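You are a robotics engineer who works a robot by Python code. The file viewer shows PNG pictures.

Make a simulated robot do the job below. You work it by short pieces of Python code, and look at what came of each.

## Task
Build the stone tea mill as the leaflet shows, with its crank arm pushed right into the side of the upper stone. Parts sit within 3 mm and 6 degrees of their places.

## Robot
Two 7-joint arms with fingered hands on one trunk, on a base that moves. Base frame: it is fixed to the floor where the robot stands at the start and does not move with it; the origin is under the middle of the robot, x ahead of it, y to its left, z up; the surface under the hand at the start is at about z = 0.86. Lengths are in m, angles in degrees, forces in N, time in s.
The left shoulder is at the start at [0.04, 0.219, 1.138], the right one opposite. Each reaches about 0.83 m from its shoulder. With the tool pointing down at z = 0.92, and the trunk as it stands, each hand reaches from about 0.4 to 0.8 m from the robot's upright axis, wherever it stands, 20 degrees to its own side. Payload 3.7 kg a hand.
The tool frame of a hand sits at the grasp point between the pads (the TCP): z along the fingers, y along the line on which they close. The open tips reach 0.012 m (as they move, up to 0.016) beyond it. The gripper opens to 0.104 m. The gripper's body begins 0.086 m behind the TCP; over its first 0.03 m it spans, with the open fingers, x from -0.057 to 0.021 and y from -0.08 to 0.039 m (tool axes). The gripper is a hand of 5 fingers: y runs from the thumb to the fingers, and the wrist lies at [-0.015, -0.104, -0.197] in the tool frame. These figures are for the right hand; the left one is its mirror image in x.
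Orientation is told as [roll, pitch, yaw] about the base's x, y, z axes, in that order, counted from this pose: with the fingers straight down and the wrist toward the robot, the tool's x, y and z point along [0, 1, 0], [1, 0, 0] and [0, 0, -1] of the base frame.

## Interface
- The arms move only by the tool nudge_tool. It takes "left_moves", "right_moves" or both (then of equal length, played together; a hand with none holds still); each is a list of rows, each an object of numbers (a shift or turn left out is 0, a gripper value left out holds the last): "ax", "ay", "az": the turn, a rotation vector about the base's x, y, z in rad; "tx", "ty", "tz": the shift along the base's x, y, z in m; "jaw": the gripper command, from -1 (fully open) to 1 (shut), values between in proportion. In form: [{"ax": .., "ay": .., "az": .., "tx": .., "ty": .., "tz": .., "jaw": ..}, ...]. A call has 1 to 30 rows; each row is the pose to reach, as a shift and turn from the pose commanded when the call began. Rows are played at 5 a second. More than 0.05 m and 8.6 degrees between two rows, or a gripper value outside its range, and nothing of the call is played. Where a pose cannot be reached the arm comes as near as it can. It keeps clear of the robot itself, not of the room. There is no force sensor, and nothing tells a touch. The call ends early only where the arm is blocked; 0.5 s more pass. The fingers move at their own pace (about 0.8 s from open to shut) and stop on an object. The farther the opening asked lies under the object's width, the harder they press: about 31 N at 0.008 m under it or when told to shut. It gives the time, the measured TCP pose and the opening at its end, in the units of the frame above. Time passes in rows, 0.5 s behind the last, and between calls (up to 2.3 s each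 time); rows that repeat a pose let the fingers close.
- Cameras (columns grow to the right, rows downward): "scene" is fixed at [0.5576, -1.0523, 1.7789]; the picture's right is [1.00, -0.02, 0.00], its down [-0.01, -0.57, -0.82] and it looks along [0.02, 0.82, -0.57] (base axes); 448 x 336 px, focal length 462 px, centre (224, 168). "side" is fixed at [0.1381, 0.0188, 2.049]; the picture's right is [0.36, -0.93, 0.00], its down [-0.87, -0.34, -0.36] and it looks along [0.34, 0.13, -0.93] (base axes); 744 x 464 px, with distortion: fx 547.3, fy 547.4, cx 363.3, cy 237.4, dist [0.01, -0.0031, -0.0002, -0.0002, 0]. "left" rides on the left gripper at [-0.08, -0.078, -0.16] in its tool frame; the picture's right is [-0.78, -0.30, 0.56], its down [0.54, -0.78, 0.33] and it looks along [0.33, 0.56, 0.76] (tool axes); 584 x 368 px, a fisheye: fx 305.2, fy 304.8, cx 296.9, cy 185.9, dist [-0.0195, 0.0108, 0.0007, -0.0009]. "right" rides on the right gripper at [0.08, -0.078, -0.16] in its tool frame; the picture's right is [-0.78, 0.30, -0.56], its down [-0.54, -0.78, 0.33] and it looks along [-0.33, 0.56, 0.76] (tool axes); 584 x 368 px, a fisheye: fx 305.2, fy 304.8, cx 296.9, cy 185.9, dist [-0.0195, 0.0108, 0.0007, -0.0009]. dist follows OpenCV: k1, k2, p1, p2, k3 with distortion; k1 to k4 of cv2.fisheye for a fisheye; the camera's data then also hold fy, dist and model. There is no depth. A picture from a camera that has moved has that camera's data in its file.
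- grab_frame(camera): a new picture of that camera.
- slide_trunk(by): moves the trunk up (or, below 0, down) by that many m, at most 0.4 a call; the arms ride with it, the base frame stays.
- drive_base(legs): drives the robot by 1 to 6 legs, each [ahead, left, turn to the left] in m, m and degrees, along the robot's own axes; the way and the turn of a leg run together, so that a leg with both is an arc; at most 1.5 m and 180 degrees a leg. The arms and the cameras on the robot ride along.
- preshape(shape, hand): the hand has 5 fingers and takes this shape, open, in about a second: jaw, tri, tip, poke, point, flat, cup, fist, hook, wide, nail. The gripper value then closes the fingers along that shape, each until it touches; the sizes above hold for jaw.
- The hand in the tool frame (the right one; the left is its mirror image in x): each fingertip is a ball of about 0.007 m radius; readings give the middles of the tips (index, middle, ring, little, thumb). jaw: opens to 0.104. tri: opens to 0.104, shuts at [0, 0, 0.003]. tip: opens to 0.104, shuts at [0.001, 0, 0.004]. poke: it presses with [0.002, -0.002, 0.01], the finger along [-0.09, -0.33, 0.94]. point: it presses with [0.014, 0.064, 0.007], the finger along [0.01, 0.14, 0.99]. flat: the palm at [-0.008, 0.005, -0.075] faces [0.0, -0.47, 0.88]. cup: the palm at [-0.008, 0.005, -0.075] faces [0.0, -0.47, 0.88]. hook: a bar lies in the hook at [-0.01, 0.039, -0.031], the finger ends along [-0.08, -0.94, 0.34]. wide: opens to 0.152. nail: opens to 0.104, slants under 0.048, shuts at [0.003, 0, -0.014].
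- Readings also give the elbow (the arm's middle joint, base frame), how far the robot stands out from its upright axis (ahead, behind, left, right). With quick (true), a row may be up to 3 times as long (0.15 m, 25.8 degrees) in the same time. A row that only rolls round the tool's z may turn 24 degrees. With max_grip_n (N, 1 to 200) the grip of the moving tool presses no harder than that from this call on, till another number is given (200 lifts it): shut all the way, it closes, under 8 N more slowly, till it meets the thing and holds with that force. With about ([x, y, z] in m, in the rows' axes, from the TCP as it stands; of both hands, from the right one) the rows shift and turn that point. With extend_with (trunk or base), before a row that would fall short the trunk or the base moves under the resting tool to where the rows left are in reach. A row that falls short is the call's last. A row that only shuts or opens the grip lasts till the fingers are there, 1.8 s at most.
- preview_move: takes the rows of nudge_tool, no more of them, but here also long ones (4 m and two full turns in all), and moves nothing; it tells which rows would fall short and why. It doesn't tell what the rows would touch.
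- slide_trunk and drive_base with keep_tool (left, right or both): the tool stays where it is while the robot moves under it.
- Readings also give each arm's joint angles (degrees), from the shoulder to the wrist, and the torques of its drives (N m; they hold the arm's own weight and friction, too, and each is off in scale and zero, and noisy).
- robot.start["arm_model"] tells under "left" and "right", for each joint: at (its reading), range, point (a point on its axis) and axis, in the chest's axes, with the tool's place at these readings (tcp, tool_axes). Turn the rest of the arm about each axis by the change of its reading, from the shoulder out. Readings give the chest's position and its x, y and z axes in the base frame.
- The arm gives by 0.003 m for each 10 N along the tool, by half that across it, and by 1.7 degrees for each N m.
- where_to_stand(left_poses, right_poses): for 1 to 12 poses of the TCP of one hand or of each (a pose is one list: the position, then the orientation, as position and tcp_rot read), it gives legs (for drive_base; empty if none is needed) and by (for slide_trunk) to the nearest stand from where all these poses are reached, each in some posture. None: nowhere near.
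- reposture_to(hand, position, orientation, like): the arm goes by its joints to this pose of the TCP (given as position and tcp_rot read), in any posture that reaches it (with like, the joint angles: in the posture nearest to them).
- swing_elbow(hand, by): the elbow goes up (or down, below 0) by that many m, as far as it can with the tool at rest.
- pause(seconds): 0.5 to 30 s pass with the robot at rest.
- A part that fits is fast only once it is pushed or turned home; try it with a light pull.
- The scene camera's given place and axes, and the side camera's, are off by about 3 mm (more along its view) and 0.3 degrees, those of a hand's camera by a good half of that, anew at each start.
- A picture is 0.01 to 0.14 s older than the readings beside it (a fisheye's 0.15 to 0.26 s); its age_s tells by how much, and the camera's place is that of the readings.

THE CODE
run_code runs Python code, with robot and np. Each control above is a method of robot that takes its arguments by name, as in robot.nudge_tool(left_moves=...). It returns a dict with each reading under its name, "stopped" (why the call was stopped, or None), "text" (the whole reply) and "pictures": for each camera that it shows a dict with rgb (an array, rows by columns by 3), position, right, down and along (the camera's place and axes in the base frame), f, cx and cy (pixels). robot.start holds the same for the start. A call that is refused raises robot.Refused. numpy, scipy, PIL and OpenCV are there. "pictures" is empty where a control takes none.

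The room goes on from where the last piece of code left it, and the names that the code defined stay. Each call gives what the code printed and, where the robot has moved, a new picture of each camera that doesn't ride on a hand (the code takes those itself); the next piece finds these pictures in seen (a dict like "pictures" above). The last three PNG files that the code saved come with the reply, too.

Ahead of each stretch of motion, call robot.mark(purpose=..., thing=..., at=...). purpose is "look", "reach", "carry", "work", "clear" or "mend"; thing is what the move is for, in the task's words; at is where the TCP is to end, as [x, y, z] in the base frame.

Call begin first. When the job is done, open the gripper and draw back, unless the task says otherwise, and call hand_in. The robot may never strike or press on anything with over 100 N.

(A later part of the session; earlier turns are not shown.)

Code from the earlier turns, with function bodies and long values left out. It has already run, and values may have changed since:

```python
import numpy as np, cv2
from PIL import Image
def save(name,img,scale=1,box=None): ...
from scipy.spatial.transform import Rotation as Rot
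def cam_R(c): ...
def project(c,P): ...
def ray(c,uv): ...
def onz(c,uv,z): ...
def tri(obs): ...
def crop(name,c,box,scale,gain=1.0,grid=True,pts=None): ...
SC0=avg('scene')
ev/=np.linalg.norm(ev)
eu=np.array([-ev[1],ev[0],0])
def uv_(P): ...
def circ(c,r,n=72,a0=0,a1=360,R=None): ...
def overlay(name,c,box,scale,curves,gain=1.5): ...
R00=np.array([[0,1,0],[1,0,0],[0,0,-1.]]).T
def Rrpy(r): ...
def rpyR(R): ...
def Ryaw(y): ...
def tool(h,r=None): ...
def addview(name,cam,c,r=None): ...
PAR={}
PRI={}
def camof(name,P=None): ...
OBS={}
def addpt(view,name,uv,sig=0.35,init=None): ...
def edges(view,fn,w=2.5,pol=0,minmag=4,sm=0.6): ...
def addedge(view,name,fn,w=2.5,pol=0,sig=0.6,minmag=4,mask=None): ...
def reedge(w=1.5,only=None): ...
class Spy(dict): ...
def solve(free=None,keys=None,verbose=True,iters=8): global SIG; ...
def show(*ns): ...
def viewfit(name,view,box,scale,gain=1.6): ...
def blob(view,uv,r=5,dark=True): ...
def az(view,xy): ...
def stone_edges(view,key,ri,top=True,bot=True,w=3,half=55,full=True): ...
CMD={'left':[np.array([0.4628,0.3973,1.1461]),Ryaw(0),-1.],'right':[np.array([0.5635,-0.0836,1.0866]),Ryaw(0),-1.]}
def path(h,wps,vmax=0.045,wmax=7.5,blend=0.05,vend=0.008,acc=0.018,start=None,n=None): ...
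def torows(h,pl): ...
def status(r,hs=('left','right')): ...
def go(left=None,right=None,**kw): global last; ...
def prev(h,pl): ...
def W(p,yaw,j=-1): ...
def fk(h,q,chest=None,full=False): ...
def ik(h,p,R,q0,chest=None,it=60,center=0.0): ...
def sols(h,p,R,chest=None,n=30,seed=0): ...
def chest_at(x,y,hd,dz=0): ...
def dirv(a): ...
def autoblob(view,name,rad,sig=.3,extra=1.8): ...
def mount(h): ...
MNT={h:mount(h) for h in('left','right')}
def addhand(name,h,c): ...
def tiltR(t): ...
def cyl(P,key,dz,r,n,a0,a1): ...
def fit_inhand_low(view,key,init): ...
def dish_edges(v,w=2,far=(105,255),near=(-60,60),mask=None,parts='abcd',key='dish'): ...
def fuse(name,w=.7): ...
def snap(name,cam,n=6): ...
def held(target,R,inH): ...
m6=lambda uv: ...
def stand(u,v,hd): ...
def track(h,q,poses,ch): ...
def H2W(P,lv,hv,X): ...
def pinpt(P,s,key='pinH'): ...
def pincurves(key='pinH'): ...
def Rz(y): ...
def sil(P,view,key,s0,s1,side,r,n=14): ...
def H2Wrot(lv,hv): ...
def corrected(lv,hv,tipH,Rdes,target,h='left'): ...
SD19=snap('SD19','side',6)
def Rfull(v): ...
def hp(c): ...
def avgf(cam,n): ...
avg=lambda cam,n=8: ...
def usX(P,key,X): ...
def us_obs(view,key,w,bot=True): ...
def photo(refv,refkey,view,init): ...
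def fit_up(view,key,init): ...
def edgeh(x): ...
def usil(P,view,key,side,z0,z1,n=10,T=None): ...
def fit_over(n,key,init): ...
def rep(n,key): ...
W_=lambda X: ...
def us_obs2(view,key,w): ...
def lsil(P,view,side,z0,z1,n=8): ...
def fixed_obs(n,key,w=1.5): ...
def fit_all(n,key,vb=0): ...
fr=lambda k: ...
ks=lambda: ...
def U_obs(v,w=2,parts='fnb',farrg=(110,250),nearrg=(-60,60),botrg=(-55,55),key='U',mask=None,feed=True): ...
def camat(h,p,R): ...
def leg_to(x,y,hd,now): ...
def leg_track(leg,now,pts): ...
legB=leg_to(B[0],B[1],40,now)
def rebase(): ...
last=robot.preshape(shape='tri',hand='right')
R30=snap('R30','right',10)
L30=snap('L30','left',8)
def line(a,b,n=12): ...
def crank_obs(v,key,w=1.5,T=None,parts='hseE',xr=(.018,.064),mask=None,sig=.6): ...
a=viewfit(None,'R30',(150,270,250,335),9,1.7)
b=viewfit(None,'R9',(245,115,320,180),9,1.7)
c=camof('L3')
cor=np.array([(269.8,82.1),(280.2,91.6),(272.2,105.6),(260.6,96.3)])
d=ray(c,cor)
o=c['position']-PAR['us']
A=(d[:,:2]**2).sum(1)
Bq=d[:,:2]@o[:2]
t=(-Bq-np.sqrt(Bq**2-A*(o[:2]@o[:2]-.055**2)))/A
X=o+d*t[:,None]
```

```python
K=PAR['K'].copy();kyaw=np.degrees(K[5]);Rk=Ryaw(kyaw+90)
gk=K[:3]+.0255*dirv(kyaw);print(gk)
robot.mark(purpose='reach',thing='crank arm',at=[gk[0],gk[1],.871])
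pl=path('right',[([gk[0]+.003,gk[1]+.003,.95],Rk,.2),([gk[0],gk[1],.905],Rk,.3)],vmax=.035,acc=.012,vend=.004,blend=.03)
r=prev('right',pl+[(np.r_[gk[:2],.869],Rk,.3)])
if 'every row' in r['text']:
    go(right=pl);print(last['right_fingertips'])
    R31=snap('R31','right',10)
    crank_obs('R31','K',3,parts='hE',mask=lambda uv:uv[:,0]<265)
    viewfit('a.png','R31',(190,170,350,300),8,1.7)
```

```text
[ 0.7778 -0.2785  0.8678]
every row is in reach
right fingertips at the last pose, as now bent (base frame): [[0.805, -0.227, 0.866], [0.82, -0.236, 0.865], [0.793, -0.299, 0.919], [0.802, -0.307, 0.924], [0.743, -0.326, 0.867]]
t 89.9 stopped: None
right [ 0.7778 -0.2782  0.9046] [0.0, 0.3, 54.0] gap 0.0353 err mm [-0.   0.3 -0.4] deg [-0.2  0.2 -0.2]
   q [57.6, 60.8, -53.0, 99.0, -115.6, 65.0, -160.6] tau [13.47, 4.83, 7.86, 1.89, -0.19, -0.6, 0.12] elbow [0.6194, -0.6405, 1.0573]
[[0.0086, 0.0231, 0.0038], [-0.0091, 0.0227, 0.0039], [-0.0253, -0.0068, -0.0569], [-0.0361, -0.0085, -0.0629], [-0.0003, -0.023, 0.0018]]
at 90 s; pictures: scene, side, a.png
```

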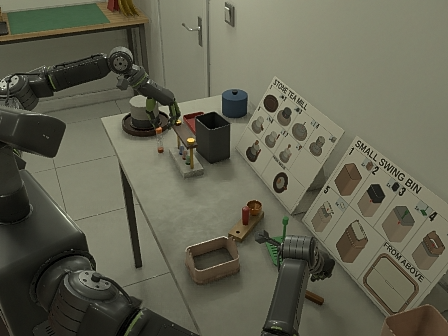

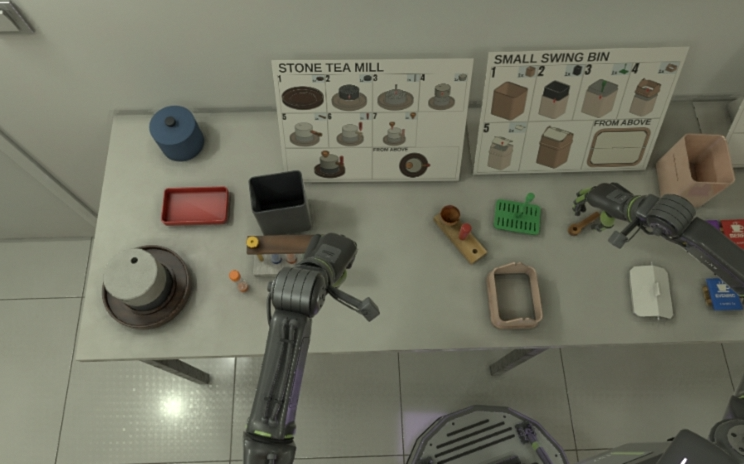

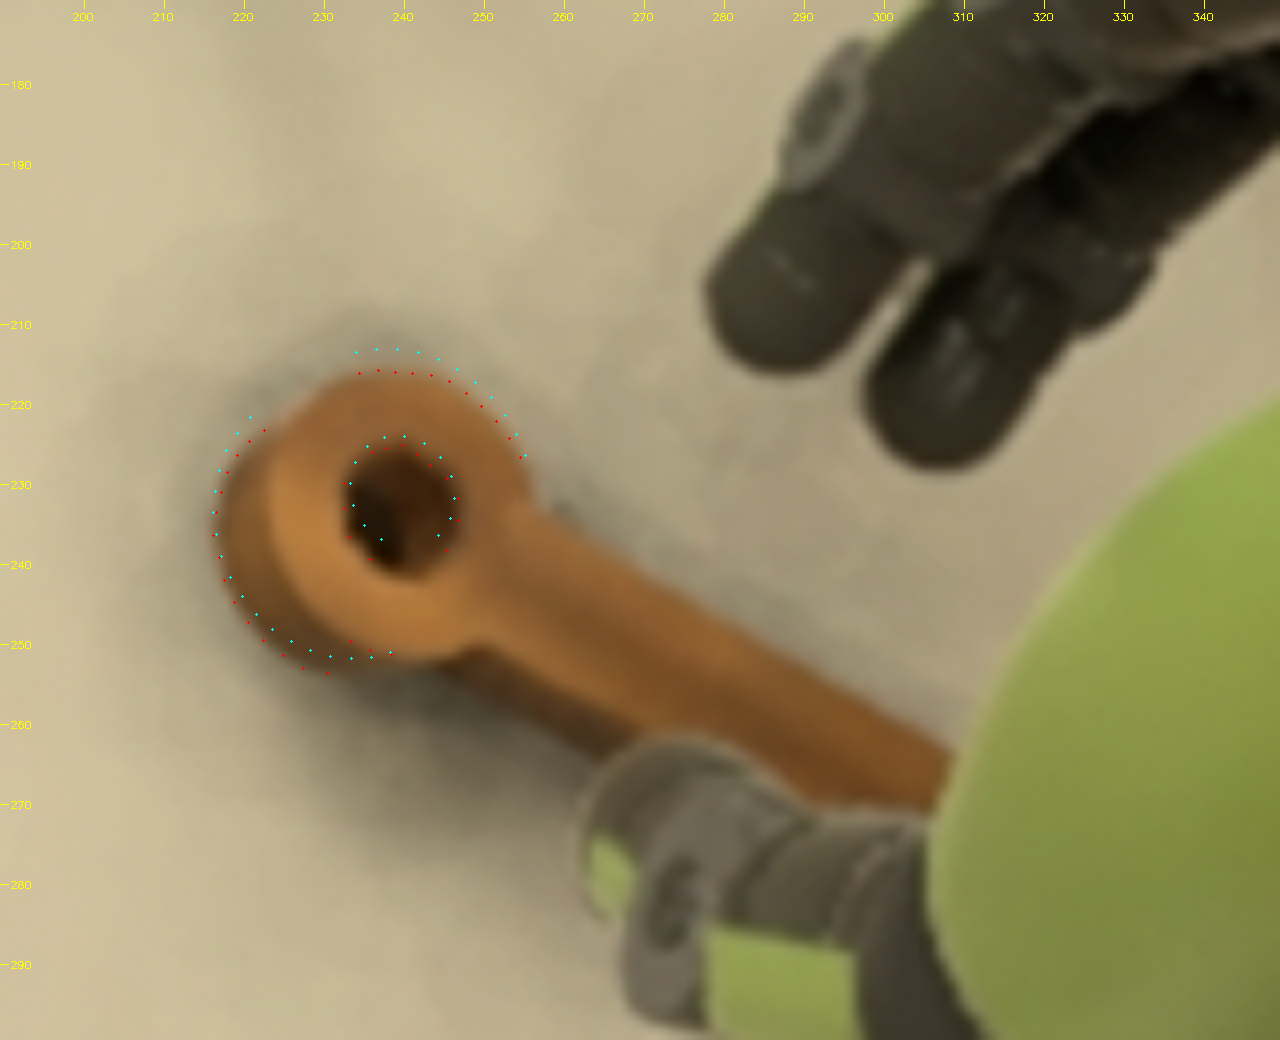

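```python
for w in(4,2,1.5):
    crank_obs('R31','K',w,parts='hE',mask=lambda uv:uv[:,0]<265,sig=.5);crank_obs('R31','K',w,parts='st',xr=(.016,.028),sig=.7)
    addedge('R31','K_far2',lambda P:usX(P,'K',line([.028,P['KD'][1],P['KD'][2]],[.06,P['KD'][1],P['KD'][2]])),w,minmag=2)
    solve(verbose=0)
reedge(only=lambda v,n:n.startswith('K'));solve(verbose=0)
show('K','KD','c_right','v_R31','v_R30','zt');print(np.degrees(PAR['K'][5]),'table here',PAR['K'][2]-PAR['KD'][2])
viewfit('a.png','R31',(200,195,320,285),10,1.7)
addhand('G31','right',R31)
print(project(camof('G31'),np.array(last['right_fingertips'])@R00.T))
```

```text
K [ 0.7575 -0.2639  0.8673  0.0001  0.0001 -0.6293] +- [0.68 0.63 1.31 1.97 1.97 3.23]
KD [0.073  0.0068 0.0066 0.0128 0.0054] +- [0.36 0.09 0.2  0.12 0.09]
c_right [-0.0005 -0.0004 -0.0004 -0.0013  0.0002  0.0001] +- [1.9  2.17 1.63 0.87 0.86 0.99]
v_R31 [ 0.0013 -0.0001 -0.0001 -0.     -0.0008  0.0002] +- [1.39 1.39 1.44 0.45 0.46 0.57]
v_R30 [-0.0004 -0.0001  0.0007 -0.0001  0.0001  0.0001] +- [1.28 1.28 1.27 0.48 0.46 0.53]
zt [0.8601] +- [1.02]
-36.05860087443603 table here 0.8607084654039031
[[290.1181 206.4992]
 [309.8955 220.022 ]
 [385.6059 252.4343]
 [405.9168 261.4354]
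 [280.1664 273.9326]]
at 90 s; pictures: a.png
```

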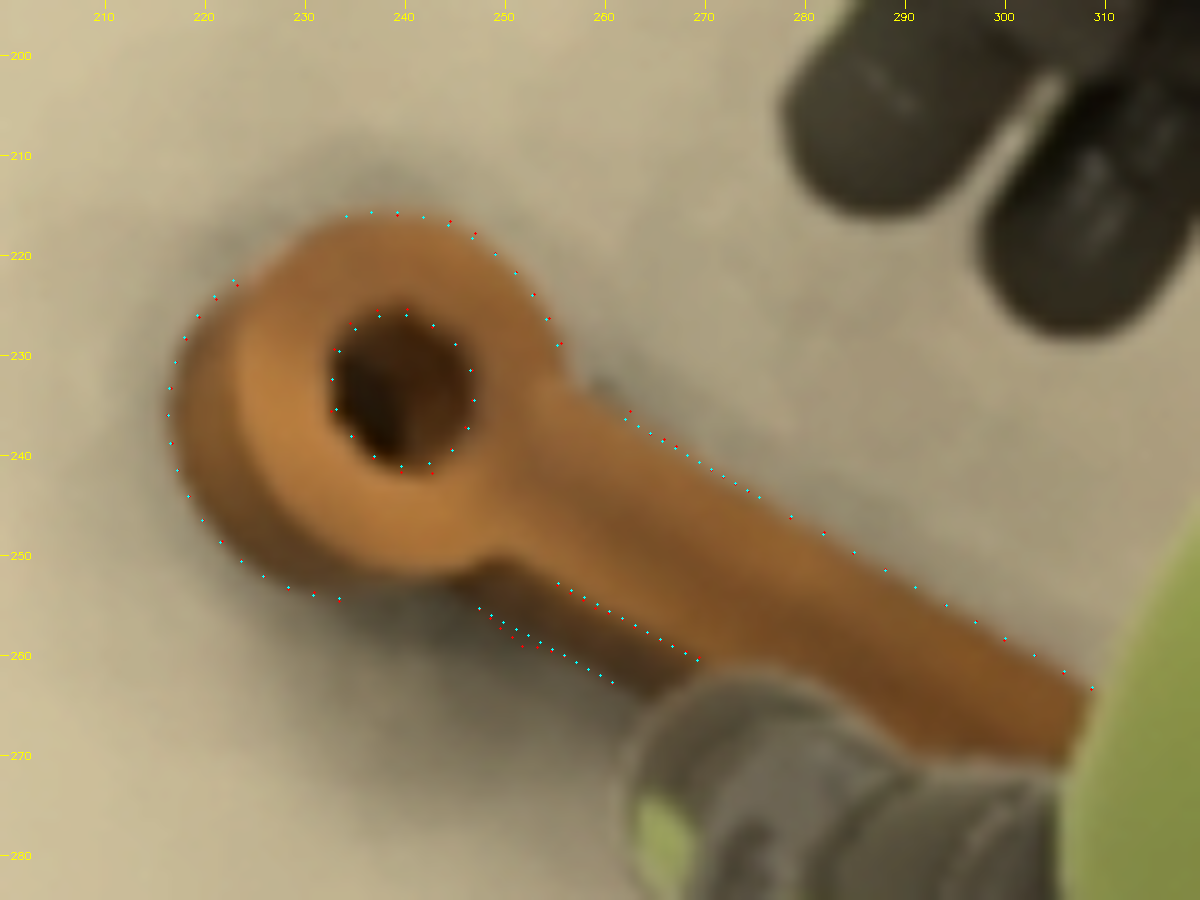

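```python
K=PAR['K'].copy();kyaw=np.degrees(K[5]);Rk=Rz(kyaw+90+.15)@tiltR(np.radians([-.1,-.25]))@R00
gk=K[:3]+.0255*dirv(kyaw)+[0,-.0003,0];gk[2]=.8715
go(right=path('right',[(gk,Rk,.42)],vmax=.014,acc=.005,vend=.002))
R32=snap('R32','right',8)
a=overlay(None,camof('R32'),(220,180,340,300),7,[usX(PAR,'K',circ([0,0,.0066],.0054,16))],1.7)
p,R=tool('right');print('eye in hand',R00@R.T@(K[:3]-p))
dz=p[2]-gk[2]
g3=gk+[0,0,max(0,dz-.0005)]
go(right=[(g3,Rk,1.)],max_grip_n=20);print(last['right_fingertips'])
R33=snap('R33','right',8)
b=overlay(None,camof('R33'),(220,180,340,300),7,[usX(PAR,'K',circ([0,0,.0066],.0054,16))],1.7)
Image.fromarray(np.hstack([a,b])).save('a.png')
```

```text
t 91.2 stopped: None
right [ 0.7782 -0.2782  0.8721] [0.0, -0.3, 54.0] gap 0.0313 err mm [0.1 1.  0.6] deg [ 0.1  0.1 -0.1]
   q [53.7, 60.9, -54.2, 98.5, -118.3, 59.8, -160.1] tau [13.18, 5.46, 7.57, 2.0, -0.31, -0.72, 0.1] elbow [0.6134, -0.6454, 1.0496]
eye in hand [-0.0006  0.0251 -0.0048]
t 92.7 stopped: None
right [ 0.7768 -0.2784  0.8725] [-0.1, -0.5, 54.0] gap 0.0083 err mm [-1.3  0.8  0.9] deg [ 0.2 -0.1 -0.1]
   q [53.7, 60.9, -54.2, 98.3, -118.3, 59.7, -160.3] tau [11.34, 5.88, 7.34, 2.87, -0.16, -0.58, 0.2] elbow [0.6134, -0.6454, 1.0496]
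[[0.0084, 0.0092, 0.0037], [-0.0087, 0.0083, 0.0043], [-0.0251, -0.0069, -0.0583], [-0.0359, -0.0081, -0.0643], [-0.0004, -0.0153, 0.0031]]
at 93 s; pictures: scene, side, a.png
```

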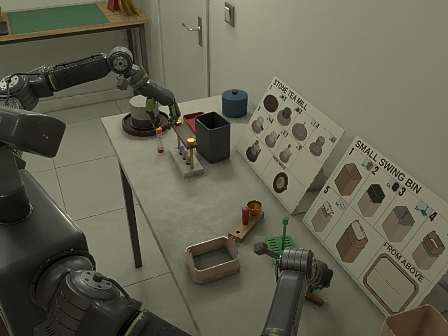

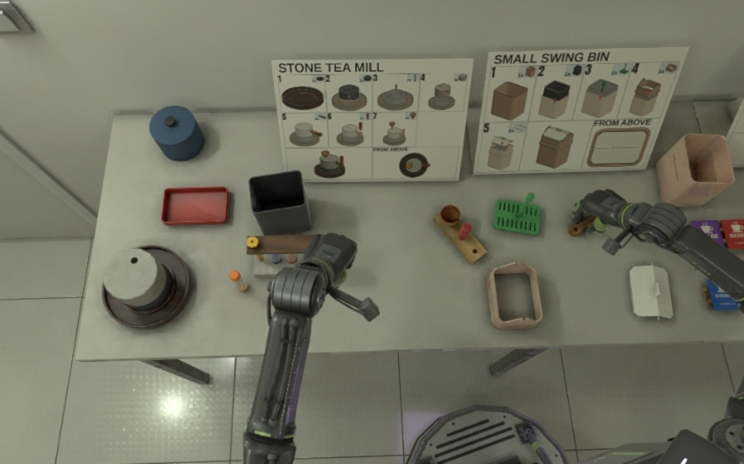

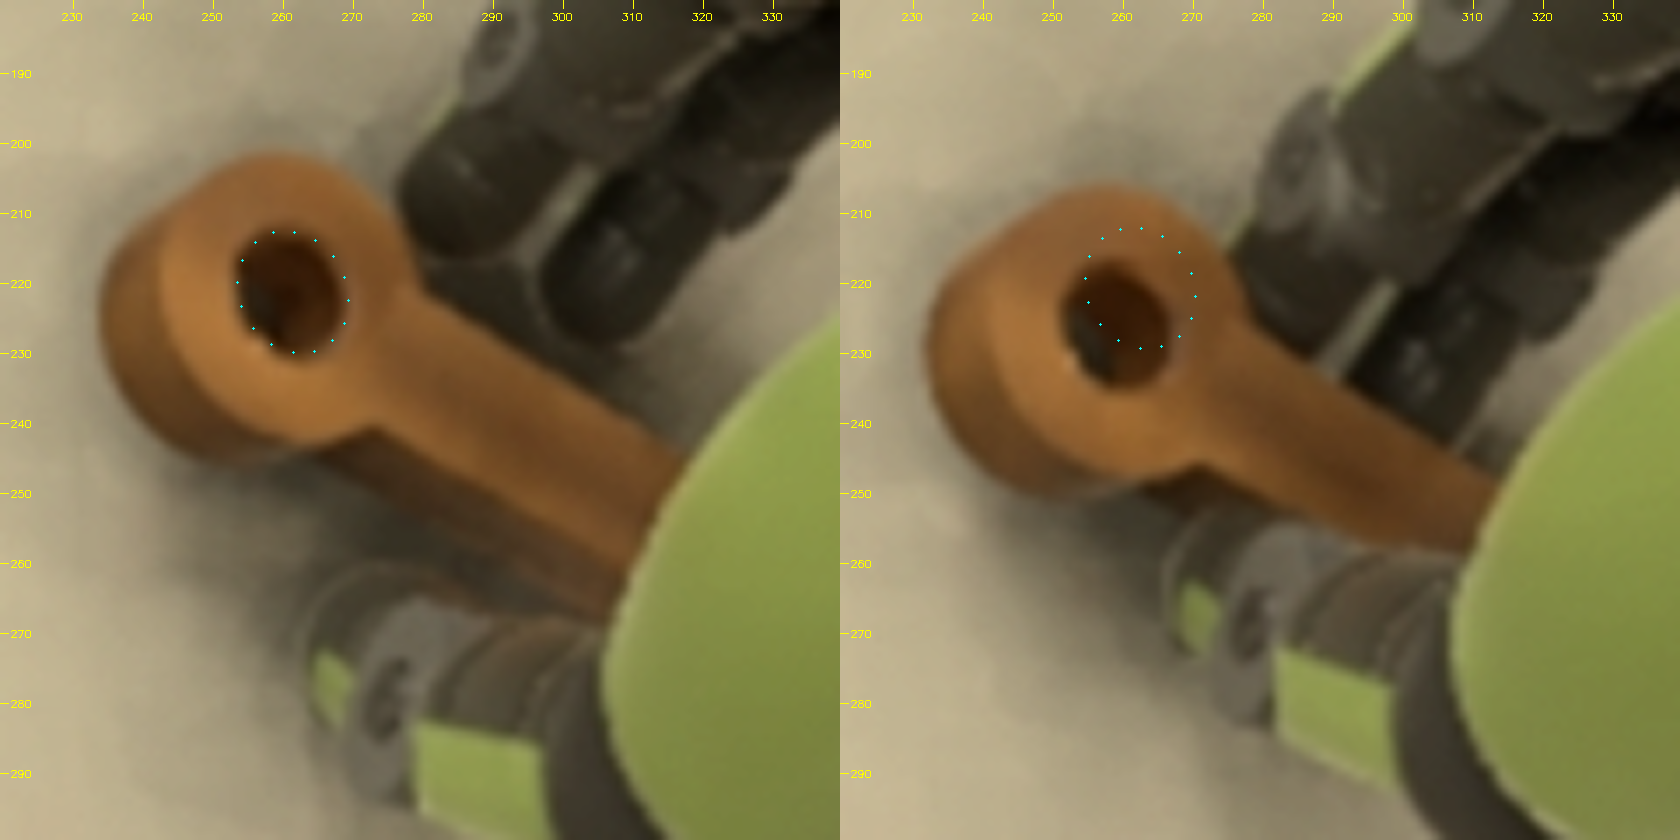

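```python
robot.mark(purpose='carry',thing='crank arm',at=[.15,.565,.958])
p0=CMD['right'][0]
pl=path('right',[(p0+[-.005,-.003,.17],Ryaw(52)),([.58,-.16,1.075],Ryaw(62))],vmax=.04,acc=.008,blend=.07)
r=prev('right',pl)
if 'every row' in r['text']:
    go(right=pl);print(last['right_fingertips'])
    R34=snap('R34','right',8);L34=snap('L34','left',8);SD34=snap('SD34','side',8);SC34=snap('SC34','scene',8)
    a=crop(None,R33,(220,180,340,300),7,1.7);b=crop(None,R34,(220,180,340,300),7,1.7)
    Image.fromarray(np.hstack([a,b])).save('a.png')
    save('l.png',np.clip(L34['rgb']*1.6,0,255).astype(np.uint8),2)
```

```text
every row is in reach
right fingertips at the last pose, as now bent (base frame): [[0.577, -0.148, 1.071], [0.591, -0.156, 1.071], [0.599, -0.178, 1.133], [0.608, -0.184, 1.139], [0.573, -0.173, 1.072]]
t 96.7 stopped: None
right [ 0.5792 -0.1601  1.0733] [-0.1, 0.1, 61.8] gap 0.006 err mm [-0.8 -0.1 -1.7] deg [-0.1 -0.  -0.2]
   q [83.7, 35.7, -54.9, 114.2, -112.0, 97.4, -133.2] tau [14.48, 1.09, 7.15, 0.09, -0.53, -0.49, 0.16] elbow [0.6445, -0.4906, 1.1201]
[[0.0084, 0.0092, 0.0037], [-0.0098, 0.0076, 0.0042], [-0.0241, -0.0039, -0.0661], [-0.0373, -0.0055, -0.0706], [0.0001, -0.0141, 0.0024]]
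at 97 s; pictures: scene, side, a.png, l.png
```

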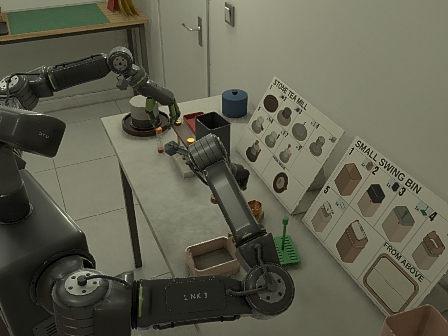

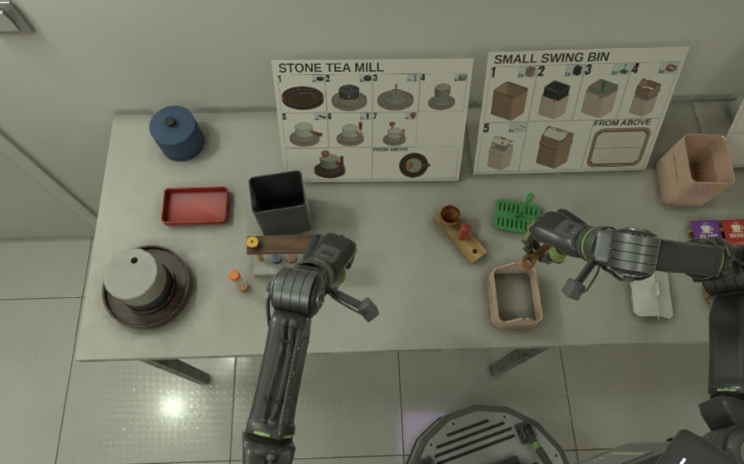

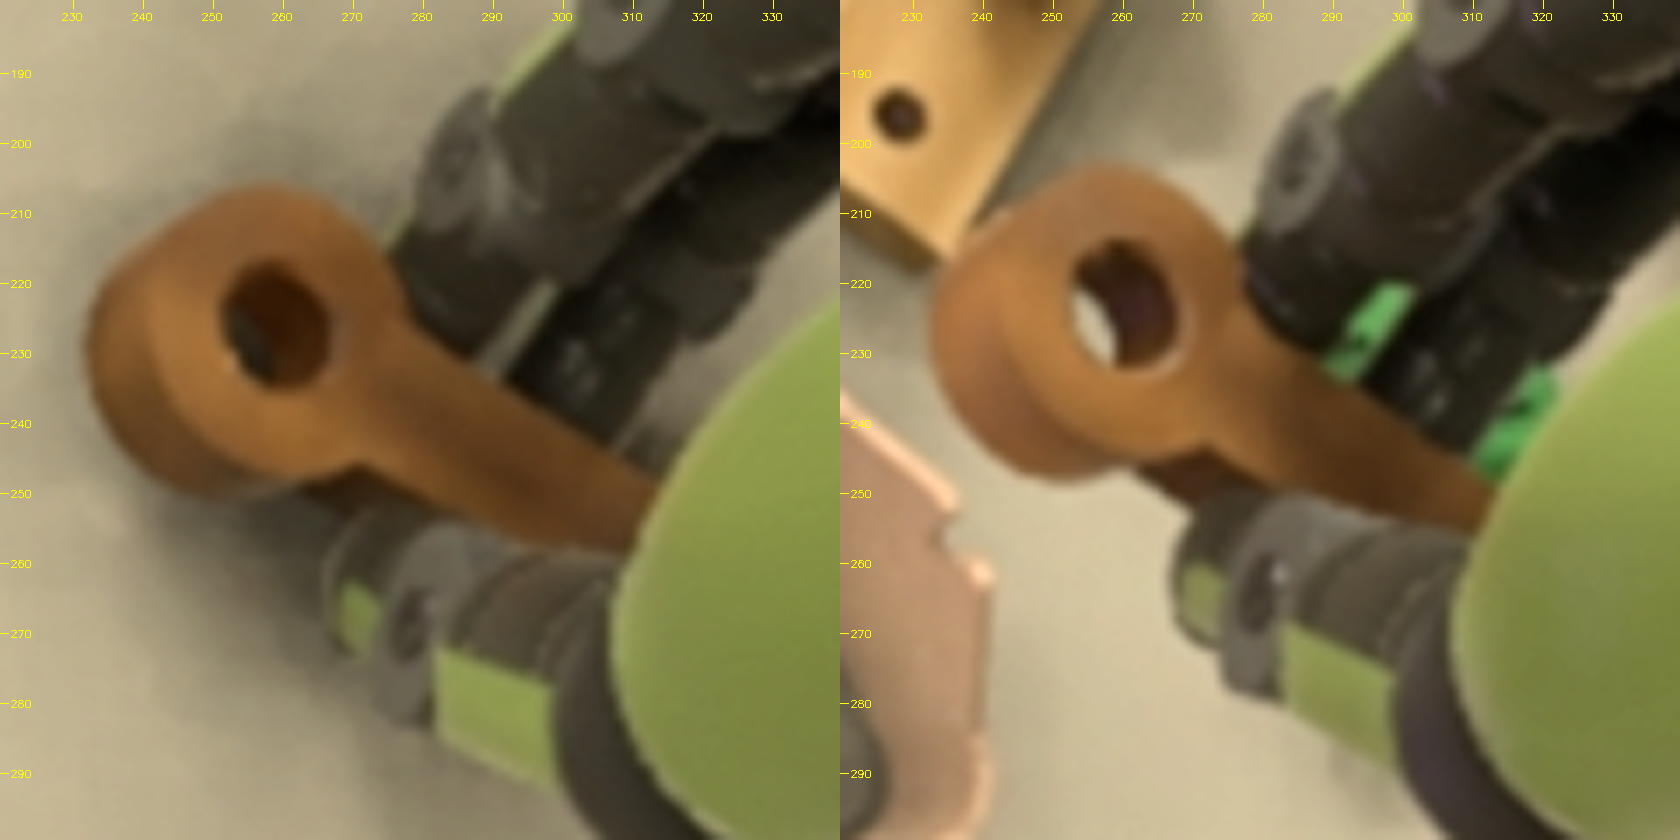

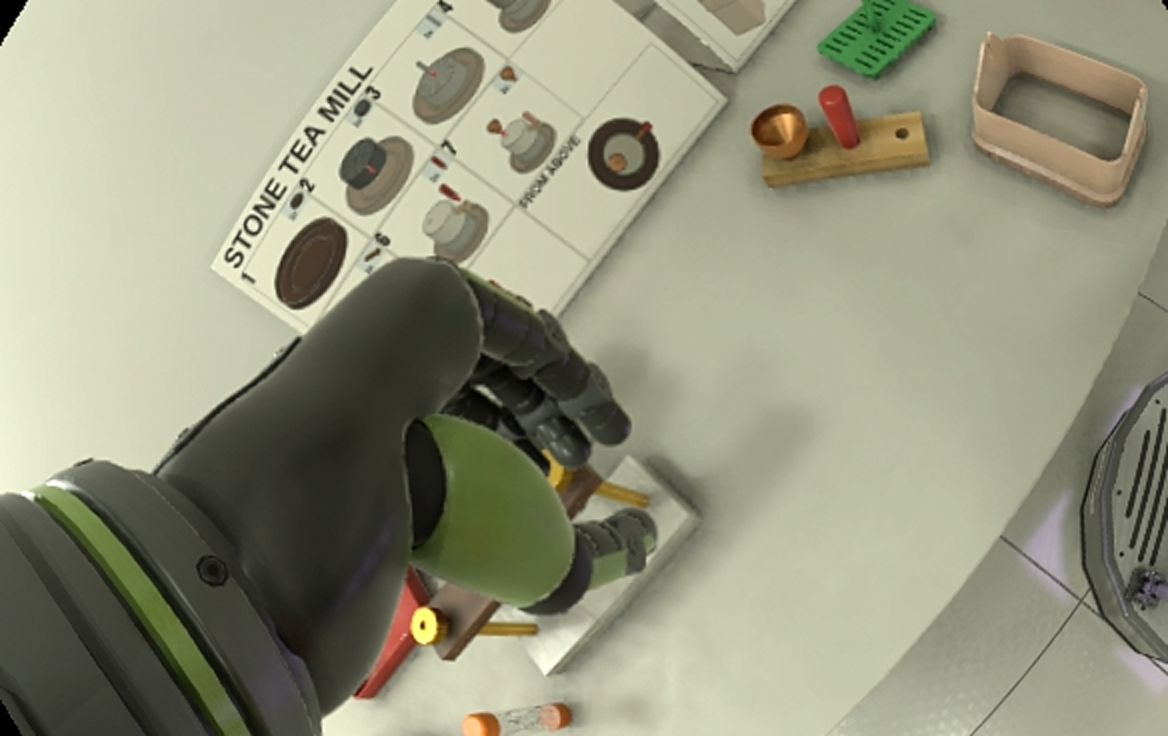

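```python
now=np.array([.1585,-.3875,39.8]);Cb=.187*eu+.01*ev
legC=leg_to(Cb[0],Cb[1],45,now);print(legC)
leg_track(legC,now,[last['left_position'],last['right_position'],last['right_elbow']])
last=robot.drive_base(legs=[legC]);rebase();status(last);print(last['robot x, y, heading'],last['chest position'],last['right_fingertips'])
R35=snap('R35','right',8);L35=snap('L35','left',8);SD35=snap('SD35','side',8);SC35=snap('SC35','scene',8)
save('r.png',np.clip(R35['rgb']*1.6,0,255).astype(np.uint8),2);save('l.png',np.clip(L35['rgb']*1.6,0,255).astype(np.uint8),2)
```

```text
[0.21694804220432903, 0.5658330302944968, 5.200000000000003]
[-0.42 -0.  ] [[0.0, 0.43, 1.1], [-0.37, 0.47, 1.07], [-0.7, 0.41, 1.12]]
[-0.3  0. ] [[0.13, 0.43, 1.1], [-0.24, 0.48, 1.07], [-0.57, 0.42, 1.12]]
[-0.18  0.01] [[0.26, 0.43, 1.1], [-0.11, 0.48, 1.07], [-0.44, 0.43, 1.12]]
[-0.06  0.01] [[0.39, 0.43, 1.1], [0.02, 0.48, 1.07], [-0.31, 0.44, 1.12]]
[0.07 0.01] [[0.52, 0.42, 1.1], [0.15, 0.48, 1.07], [-0.19, 0.44, 1.12]]
[0.19 0.01] [[0.64, 0.41, 1.1], [0.28, 0.48, 1.07], [-0.06, 0.44, 1.12]]
t 100.6 stopped: None
left [0.1307 0.7503 1.1011] [0.0, 0.1, 4.7] gap 0.0223 err mm [0. 0. 0.] deg [0. 0. 0.]
   q [120.6, 56.1, -104.5, 86.1, 112.8, -65.8, -11.3] tau [12.71, -3.12, 5.61, -0.54, 0.19, 0.86, 0.12] elbow [-0.2424, 0.661, 1.2314]
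right [0.3363 0.4416 1.0738] [0.0, 0.1, 66.9] gap 0.0063 err mm [0. 0. 0.] deg [0. 0. 0.]
   q [83.8, 35.7, -54.9, 114.1, -111.9, 97.4, -133.3] tau [15.19, 0.86, 6.66, 0.63, -0.56, -0.45, 0.19] elbow [0.4325, 0.117, 1.1214]
[-0.0596, 0.1799, 44.7] [-0.0602, 0.1791, 1.1377] [[0.0088, 0.0083, 0.0037], [-0.0131, 0.0081, 0.0037], [-0.0241, -0.0039, -0.0661], [-0.0373, -0.0055, -0.0706], [-0.0014, -0.0151, 0.0039]]
at 101 s; pictures: scene, side, r.png, l.png
```

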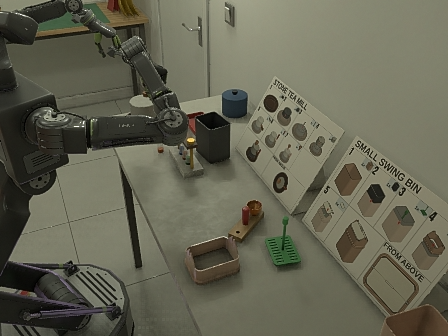

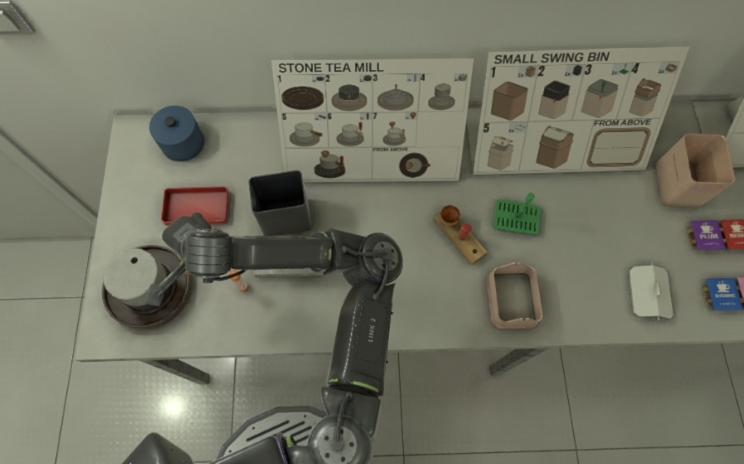

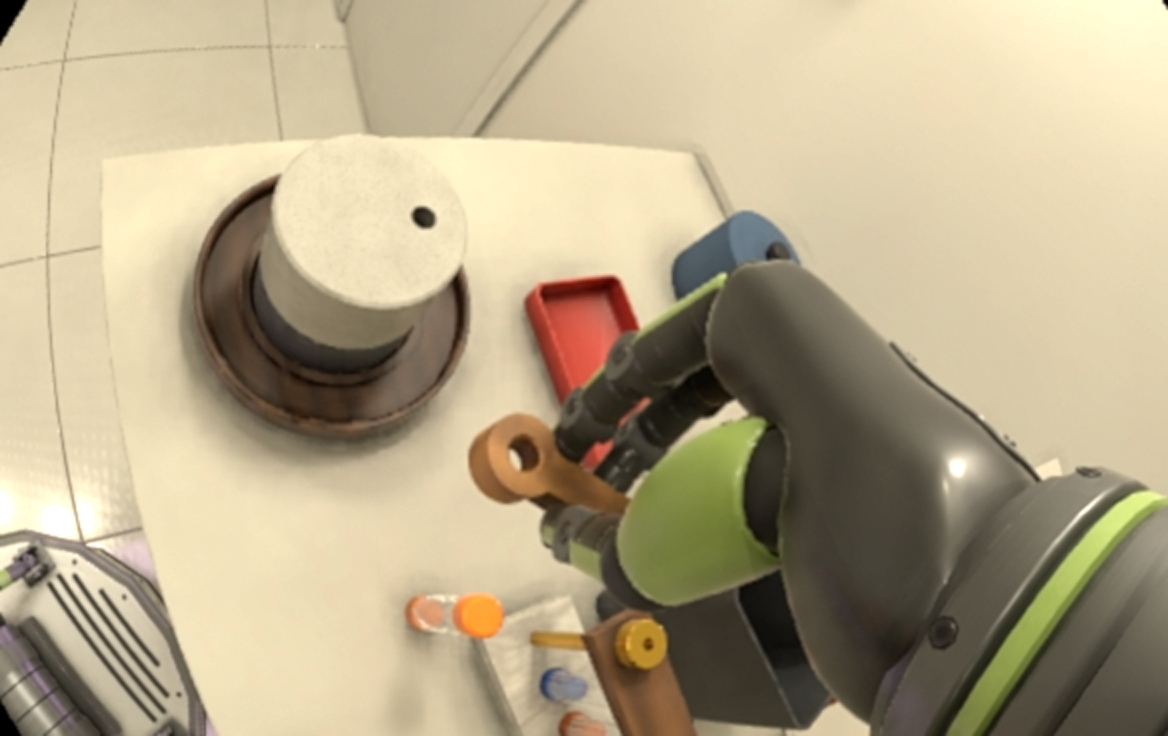

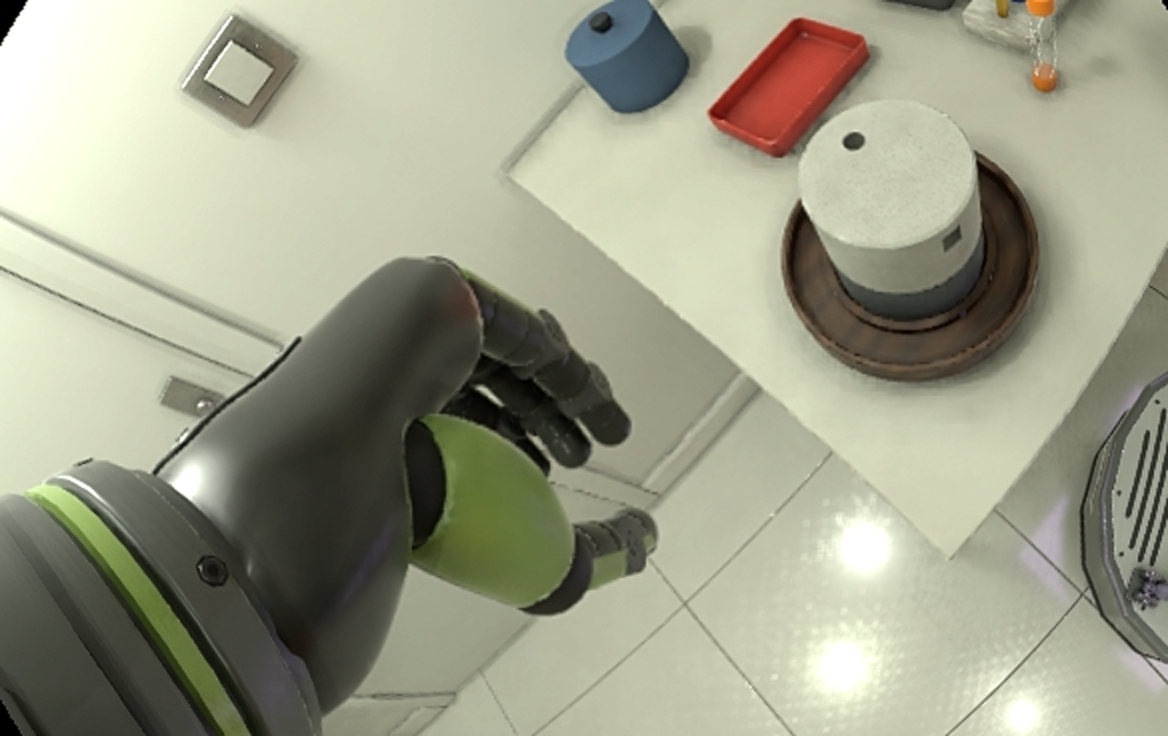

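```python
PAR['sk']=np.array([0.,.0178,.0072,.0072]);PRI['sk']=(PAR['sk'].copy(),[.06,.001,.0005,.0005])  # angle off, depth under top, half width, half height
def sockX(P,yz,key='U'):
    yz=np.atleast_2d(yz);y=yz[:,0]*P['sk'][2];z=yz[:,1]*P['sk'][3]-P['sk'][1]
    X=np.c_[-np.sqrt(.055**2-y**2),y,z]@Rot.from_rotvec([0,0,P['sk'][0]]).as_matrix().T
    return usX(P,key,X)
def sock_obs(v,w=1.5,sides='tblr',mask=None,key='U',sig=.5):
    for nm,a,b in(('t',(-.7,1),(.7,1)),('b',(-.7,-1),(.7,-1)),('l',(-1,-.7),(-1,.7)),('r',(1,-.7),(1,.7))):
        if nm in sides: addedge(v,'sock'+nm,lambda P,a=a,b=b:sockX(P,line(a,b,6),key),w,minmag=2,sig=sig,mask=mask)
for v,r in(('L35',6),('R35',8)):
    uv=project(camof(v),usX(PAR,'U',[.0282,0,0]))[0];b=blob(v,uv,r+2);print(v,uv,b)
    OBS[(v,'Uf')]=(v,lambda P:usX(P,'U',[.0282,0,0]),np.array([b]),None,.3)
solve(verbose=0)
for w in(2.5,1.5):
    for v in('L35','R35'):
        U_obs(v,w,'fb');a=az(v,PAR['dish'])
        addedge(v,'dish_rimA',lambda P,a=a:circ([*P['dish'],P['dg'][4]],P['dg'][3],14,a+95,a+120),w,pol=1)
        addedge(v,'dish_rimB',lambda P,a=a:circ([*P['dish'],P['dg'][4]],P['dg'][3],14,a-120,a-95),w,pol=1)
        addedge(v,'dish_ringin',lambda P,a=a:circ([*P['dish'],P['dg'][2]],P['dg2'][0],24,a-60,a+60),w,pol=1,minmag=2)
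    sock_obs('L35',w);solve(verbose=0)
show('U','sk','lh','dish','v_L35','v_R35','c_right','c_left');print('socket dir',180+np.degrees(PAR['U'][5]+PAR['sk'][0]))
a=viewfit(None,'L35',(380,40,530,200),5,1.6);b=viewfit(None,'R35',(90,60,240,220),5,1.6)
Image.fromarray(np.hstack([a,b])).save('a.png')
a=crop(None,R34,(220,180,340,300),7,1.7);b=crop(None,R35,(220,180,340,300),7,1.7)
Image.fromarray(np.hstack([a,b])).save('b.png')
```

```text
L35 [427.3215  69.3559] [426.4338  70.2158]
R35 [213.2299 110.3074] [211.3199 108.3399]
U [ 0.2783  0.5922  0.9714 -0.0003 -0.0007  0.1973] +- [0.41 0.43 0.96 1.89 1.84 6.22]
sk [-0.0068  0.0176  0.0071  0.0072] +- [9.4  0.47 0.21 0.3 ]
lh [0.2779 0.5916 0.9124] +- [0.4  0.5  1.07]
dish [0.2779 0.5918] +- [0.4  0.43]
v_L35 [ 0.0006  0.001  -0.      0.0005 -0.0004  0.0001] +- [1.22 1.13 1.37 0.46 0.47 0.47]
v_R35 [-0.0014  0.0017 -0.0003  0.0006  0.0008  0.0002] +- [1.29 1.21 1.4  0.48 0.48 0.5 ]
c_right [-0.0007  0.0012  0.     -0.0012  0.001   0.    ] +- [1.76 1.83 1.49 0.79 0.79 0.89]
c_left [-0.003   0.0045 -0.0015  0.0002  0.0025  0.0015] +- [1.34 1.21 1.   0.61 0.56 0.78]
socket dir 190.9143367680333
at 101 s; pictures: a.png, b.png
```

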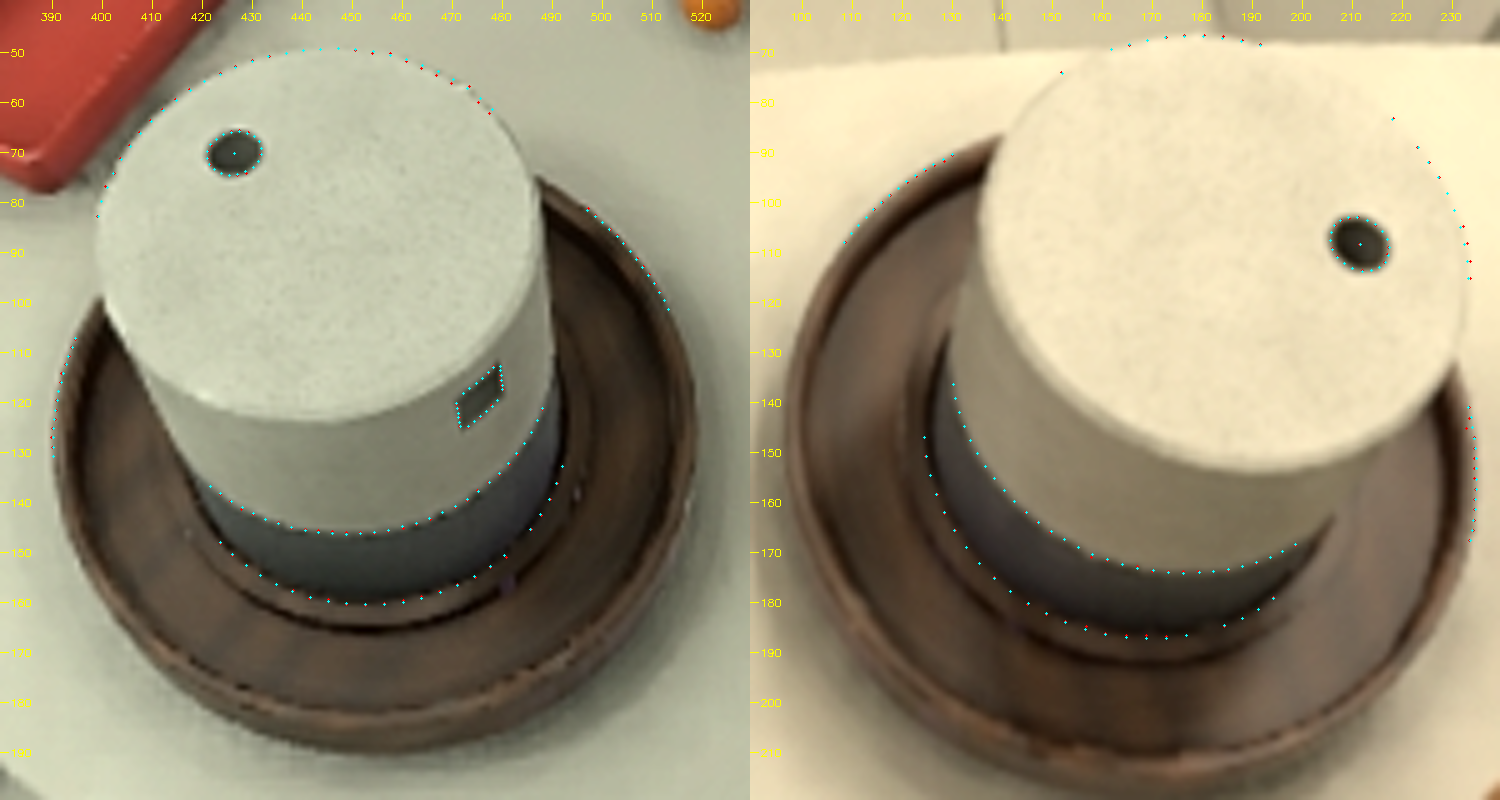

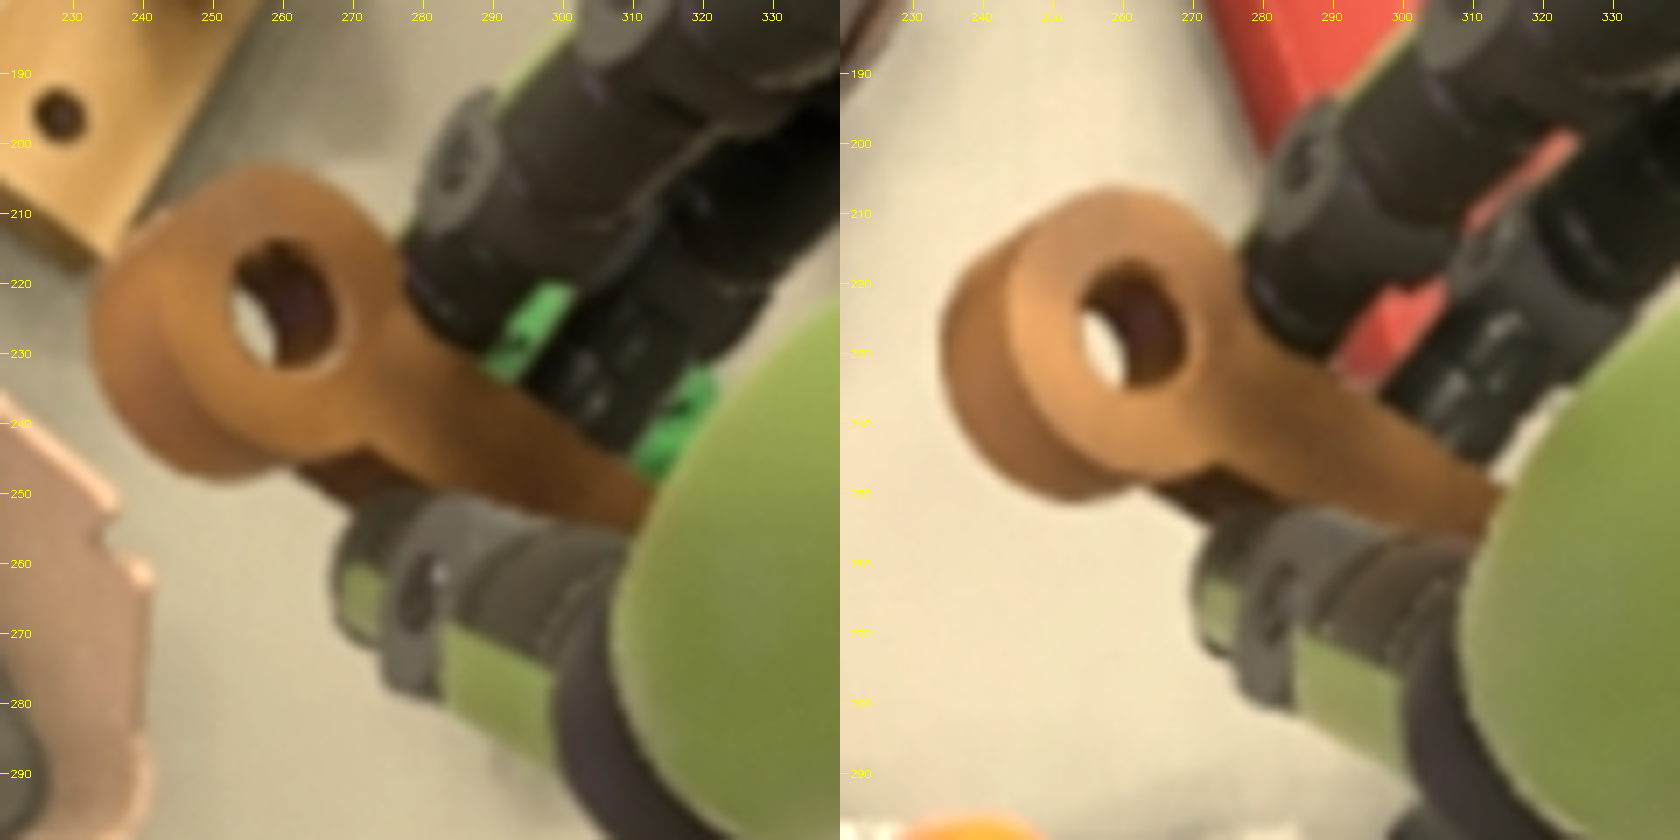

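```python
sdir=180+np.degrees(PAR['U'][5]+PAR['sk'][0]);S=sockX(PAR,[0,0])[0];print(S,sdir)
addhand('G35','right',R35)
PAR['k35']=np.array([-.003,.0245,-.005,0,0,-np.pi/2]);PRI['k35']=(PAR['k35'].copy(),[.004,.004,.002,.05,.05,.1])
def hand_crank(gv,key,ws=(3,2,1.5),slv=True):
    for w in ws:
        crank_obs(gv,key,w,parts='E',mask=lambda uv:uv[:,0]<274,sig=.5)
        addedge(gv,key+'_hole',lambda P:usX(P,key,circ([0,0,P['KD'][2]],P['KD'][4],20)),w,sig=.6)
        addedge(gv,key+'_far2',lambda P:usX(P,key,line([.022,P['KD'][1],P['KD'][2]],[.044,P['KD'][1],P['KD'][2]])),w,minmag=2,sig=.6)
        addedge(gv,key+'_nt',lambda P:usX(P,key,line([.0135,-P['KD'][1],P['KD'][2]],[.0195,-P['KD'][1],P['KD'][2]],5)),w,minmag=2,sig=.7)
        addedge(gv,key+'_eyen',lambda P:usX(P,key,circ([0,0,P['KD'][2]],P['KD'][3],16,170,310)),w,minmag=1.5,sig=.8)
        if slv: solve(lambda k:k==key,[k for k in OBS if k[0]==gv],0)
def repk(key):
    y=PAR[key];R=Rfull(y[3:]);print(key,'eye',np.round(y[:3]*1000,1),'tip',np.round(usX(PAR,key,[.073,0,0])[0]*1000,1),'roll,pitch,yaw',np.round(np.degrees([np.arcsin(R[2,1]),np.arcsin(R[2,0]),np.arctan2(R[1,0],R[0,0])+np.pi/2]),1),'sig',np.round(SIG[key]*1000,1))
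hand_crank('G35','k35');repk('k35')
ql=np.array(last['left_joint angles'])
def aim(cp,target,px,roll):
    c0=camat('left',np.zeros(3),np.eye(3));dT=ray(c0,px)[0];d=(target-cp)/np.linalg.norm(target-cp)
    R=Rot.align_vectors([d,[0,0,-1]],[dT,[0,0,1]],weights=[1e6,1])[0].as_matrix()
    R=Rot.from_rotvec(d*np.radians(roll)).as_matrix()@R;return cp-R@MNT['left'][0],R
for cd,dist,dep in((135,.23,26),(145,.23,26)):
  cp=S+dist*(np.cos(np.radians(dep))*dirv(cd)+[0,0,np.sin(np.radians(dep))])
  for px in((400,110),(440,130),(380,70)):
    for roll in(-20,0,20,40):
        p,R=aim(cp,S,px,roll);q,e,pts=ik('left',p,R,ql,None,center=.2)
        print(cd,px,roll,np.round(p,3),np.round(rpyR(R)),np.round(q),round(e,3),np.round(pts[3],2))
```

```text
[0.2243 0.5818 0.9537] 190.9143367680333
k35 eye [-3.4 22.7 -5.9] tip [ -5.  -50.3  -6.5] roll,pitch,yaw [-3.  -0.5 -1.2] sig [ 0.4  0.3  0.8 14.9 12.8 10.7]
135 (400, 110) -20 [0.212 0.693 0.917] [-23. -21. -20.] [ 59.  34. -41.  57. 112. -82. -52.] 0.0 [-0.13  0.65  1.01]
135 (400, 110) 0 [0.235 0.698 0.942] [ -4. -27. -36.] [ 62.  32. -40.  56. 112. -83. -69.] 0.0 [-0.12  0.65  1.02]
135 (400, 110) 20 [0.252 0.695 0.972] [ 16. -26. -54.] [ 63.  32. -39.  60. 112. -82. -84.] 0.0 [-0.12  0.65  1.03]
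135 (400, 110) 40 [0.261 0.682 1.003] [ 35. -21. -71.] [ 63.  32. -37.  67. 112. -82. -98.] 0.0 [-0.12  0.65  1.03]
135 (440, 130) -20 [0.217 0.703 0.92 ] [-29. -23.  -8.] [ 54.  35. -35.  60. 110. -77. -43.] 0.0 [-0.15  0.64  1.  ]
135 (440, 130) 0 [0.24  0.706 0.948] [-11. -31. -25.] [ 57.  31. -32.  57. 110. -79. -61.] 0.0 [-0.13  0.64  1.  ]
135 (440, 130) 20 [0.257 0.7   0.981] [ 10. -35. -45.] [ 60.  30. -31.  59. 111. -81. -77.] 0.0 [-0.11  0.64  1.01]
135 (440, 130) 40 [0.264 0.685 1.014] [ 31. -31. -66.] [ 60.  29. -29.  63. 113. -83. -92.] 0.0 [-0.11  0.64  1.01]
135 (380, 70) -20 [0.194 0.7   0.9  ] [-21. -14. -22.] [ 63.  36. -49.  57. 112. -83. -52.] 0.0 [-0.14  0.65  1.03]
135 (380, 70) 0 [0.222 0.712 0.924] [ -3. -18. -36.] [ 65.  35. -48.  57. 110. -81. -68.] 0.0 [-0.13  0.66  1.04]
135 (380, 70) 20 [0.246 0.713 0.955] [ 16. -19. -51.] [ 66.  34. -46.  61. 109. -79. -82.] 0.0 [-0.13  0.66  1.04]
135 (380, 70) 40 [0.261 0.705 0.99 ] [ 34. -15. -65.] [ 65.  35. -43.  69. 109. -76. -96.] 0.0 [-0.13  0.66  1.04]
145 (400, 110) -20 [0.193 0.689 0.917] [-23. -21. -10.] [ 51.  43. -39.  74. 112. -70. -41.] 0.0 [-0.19  0.65  1.  ]
145 (400, 110) 0 [0.214 0.698 0.942] [ -4. -27. -26.] [ 55.  41. -39.  73. 111. -71. -58.] 0.0 [-0.18  0.65  1.01]
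145 (400, 110) 20 [0.232 0.698 0.972] [ 16. -26. -44.] [ 57.  40. -38.  75. 111. -71. -73.] 0.0 [-0.17  0.65  1.01]
145 (400, 110) 40 [0.243 0.687 1.003] [ 35. -21. -61.] [ 58.  40. -37.  80. 111. -70. -88.] 0.0 [-0.17  0.65  1.02]
145 (440, 130) -20 [0.196 0.7   0.92 ] [-29. -23.   2.] [ 46.  44. -35.  77. 111. -63. -33.] 0.0 [-0.21  0.64  0.99]
145 (440, 130) 0 [0.218 0.707 0.948] [-11. -31. -15.] [ 49.  40. -32.  74. 110. -66. -51.] 0.0 [-0.18  0.64  0.99]
145 (440, 130) 20 [0.236 0.704 0.981] [ 10. -35. -35.] [ 52.  38. -30.  75. 110. -69. -68.] 0.0 [-0.17  0.64  0.99]
145 (440, 130) 40 [0.246 0.69  1.014] [ 31. -31. -56.] [ 53.  36. -28.  78. 111. -71. -83.] 0.0 [-0.16  0.64  1.  ]
145 (380, 70) -20 [0.174 0.693 0.9  ] [-21. -14. -12.] [ 56.  46. -48.  73. 111. -71. -40.] 0.0 [-0.2   0.65  1.02]
145 (380, 70) 0 [0.2   0.709 0.924] [ -3. -18. -26.] [ 59.  44. -48.  73. 110. -70. -56.] 0.0 [-0.19  0.66  1.03]
145 (380, 70) 20 [0.222 0.715 0.955] [ 16. -19. -41.] [ 62.  44. -47.  76. 109. -67. -71.] 0.0 [-0.18  0.66  1.04]
145 (380, 70) 40 [0.239 0.709 0.99 ] [ 34. -15. -55.] [ 62.  44. -46.  82. 108. -64. -85.] 0.0 [-0.18  0.66  1.04]
at 101 s; pictures: none, as the robot has not moved
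```

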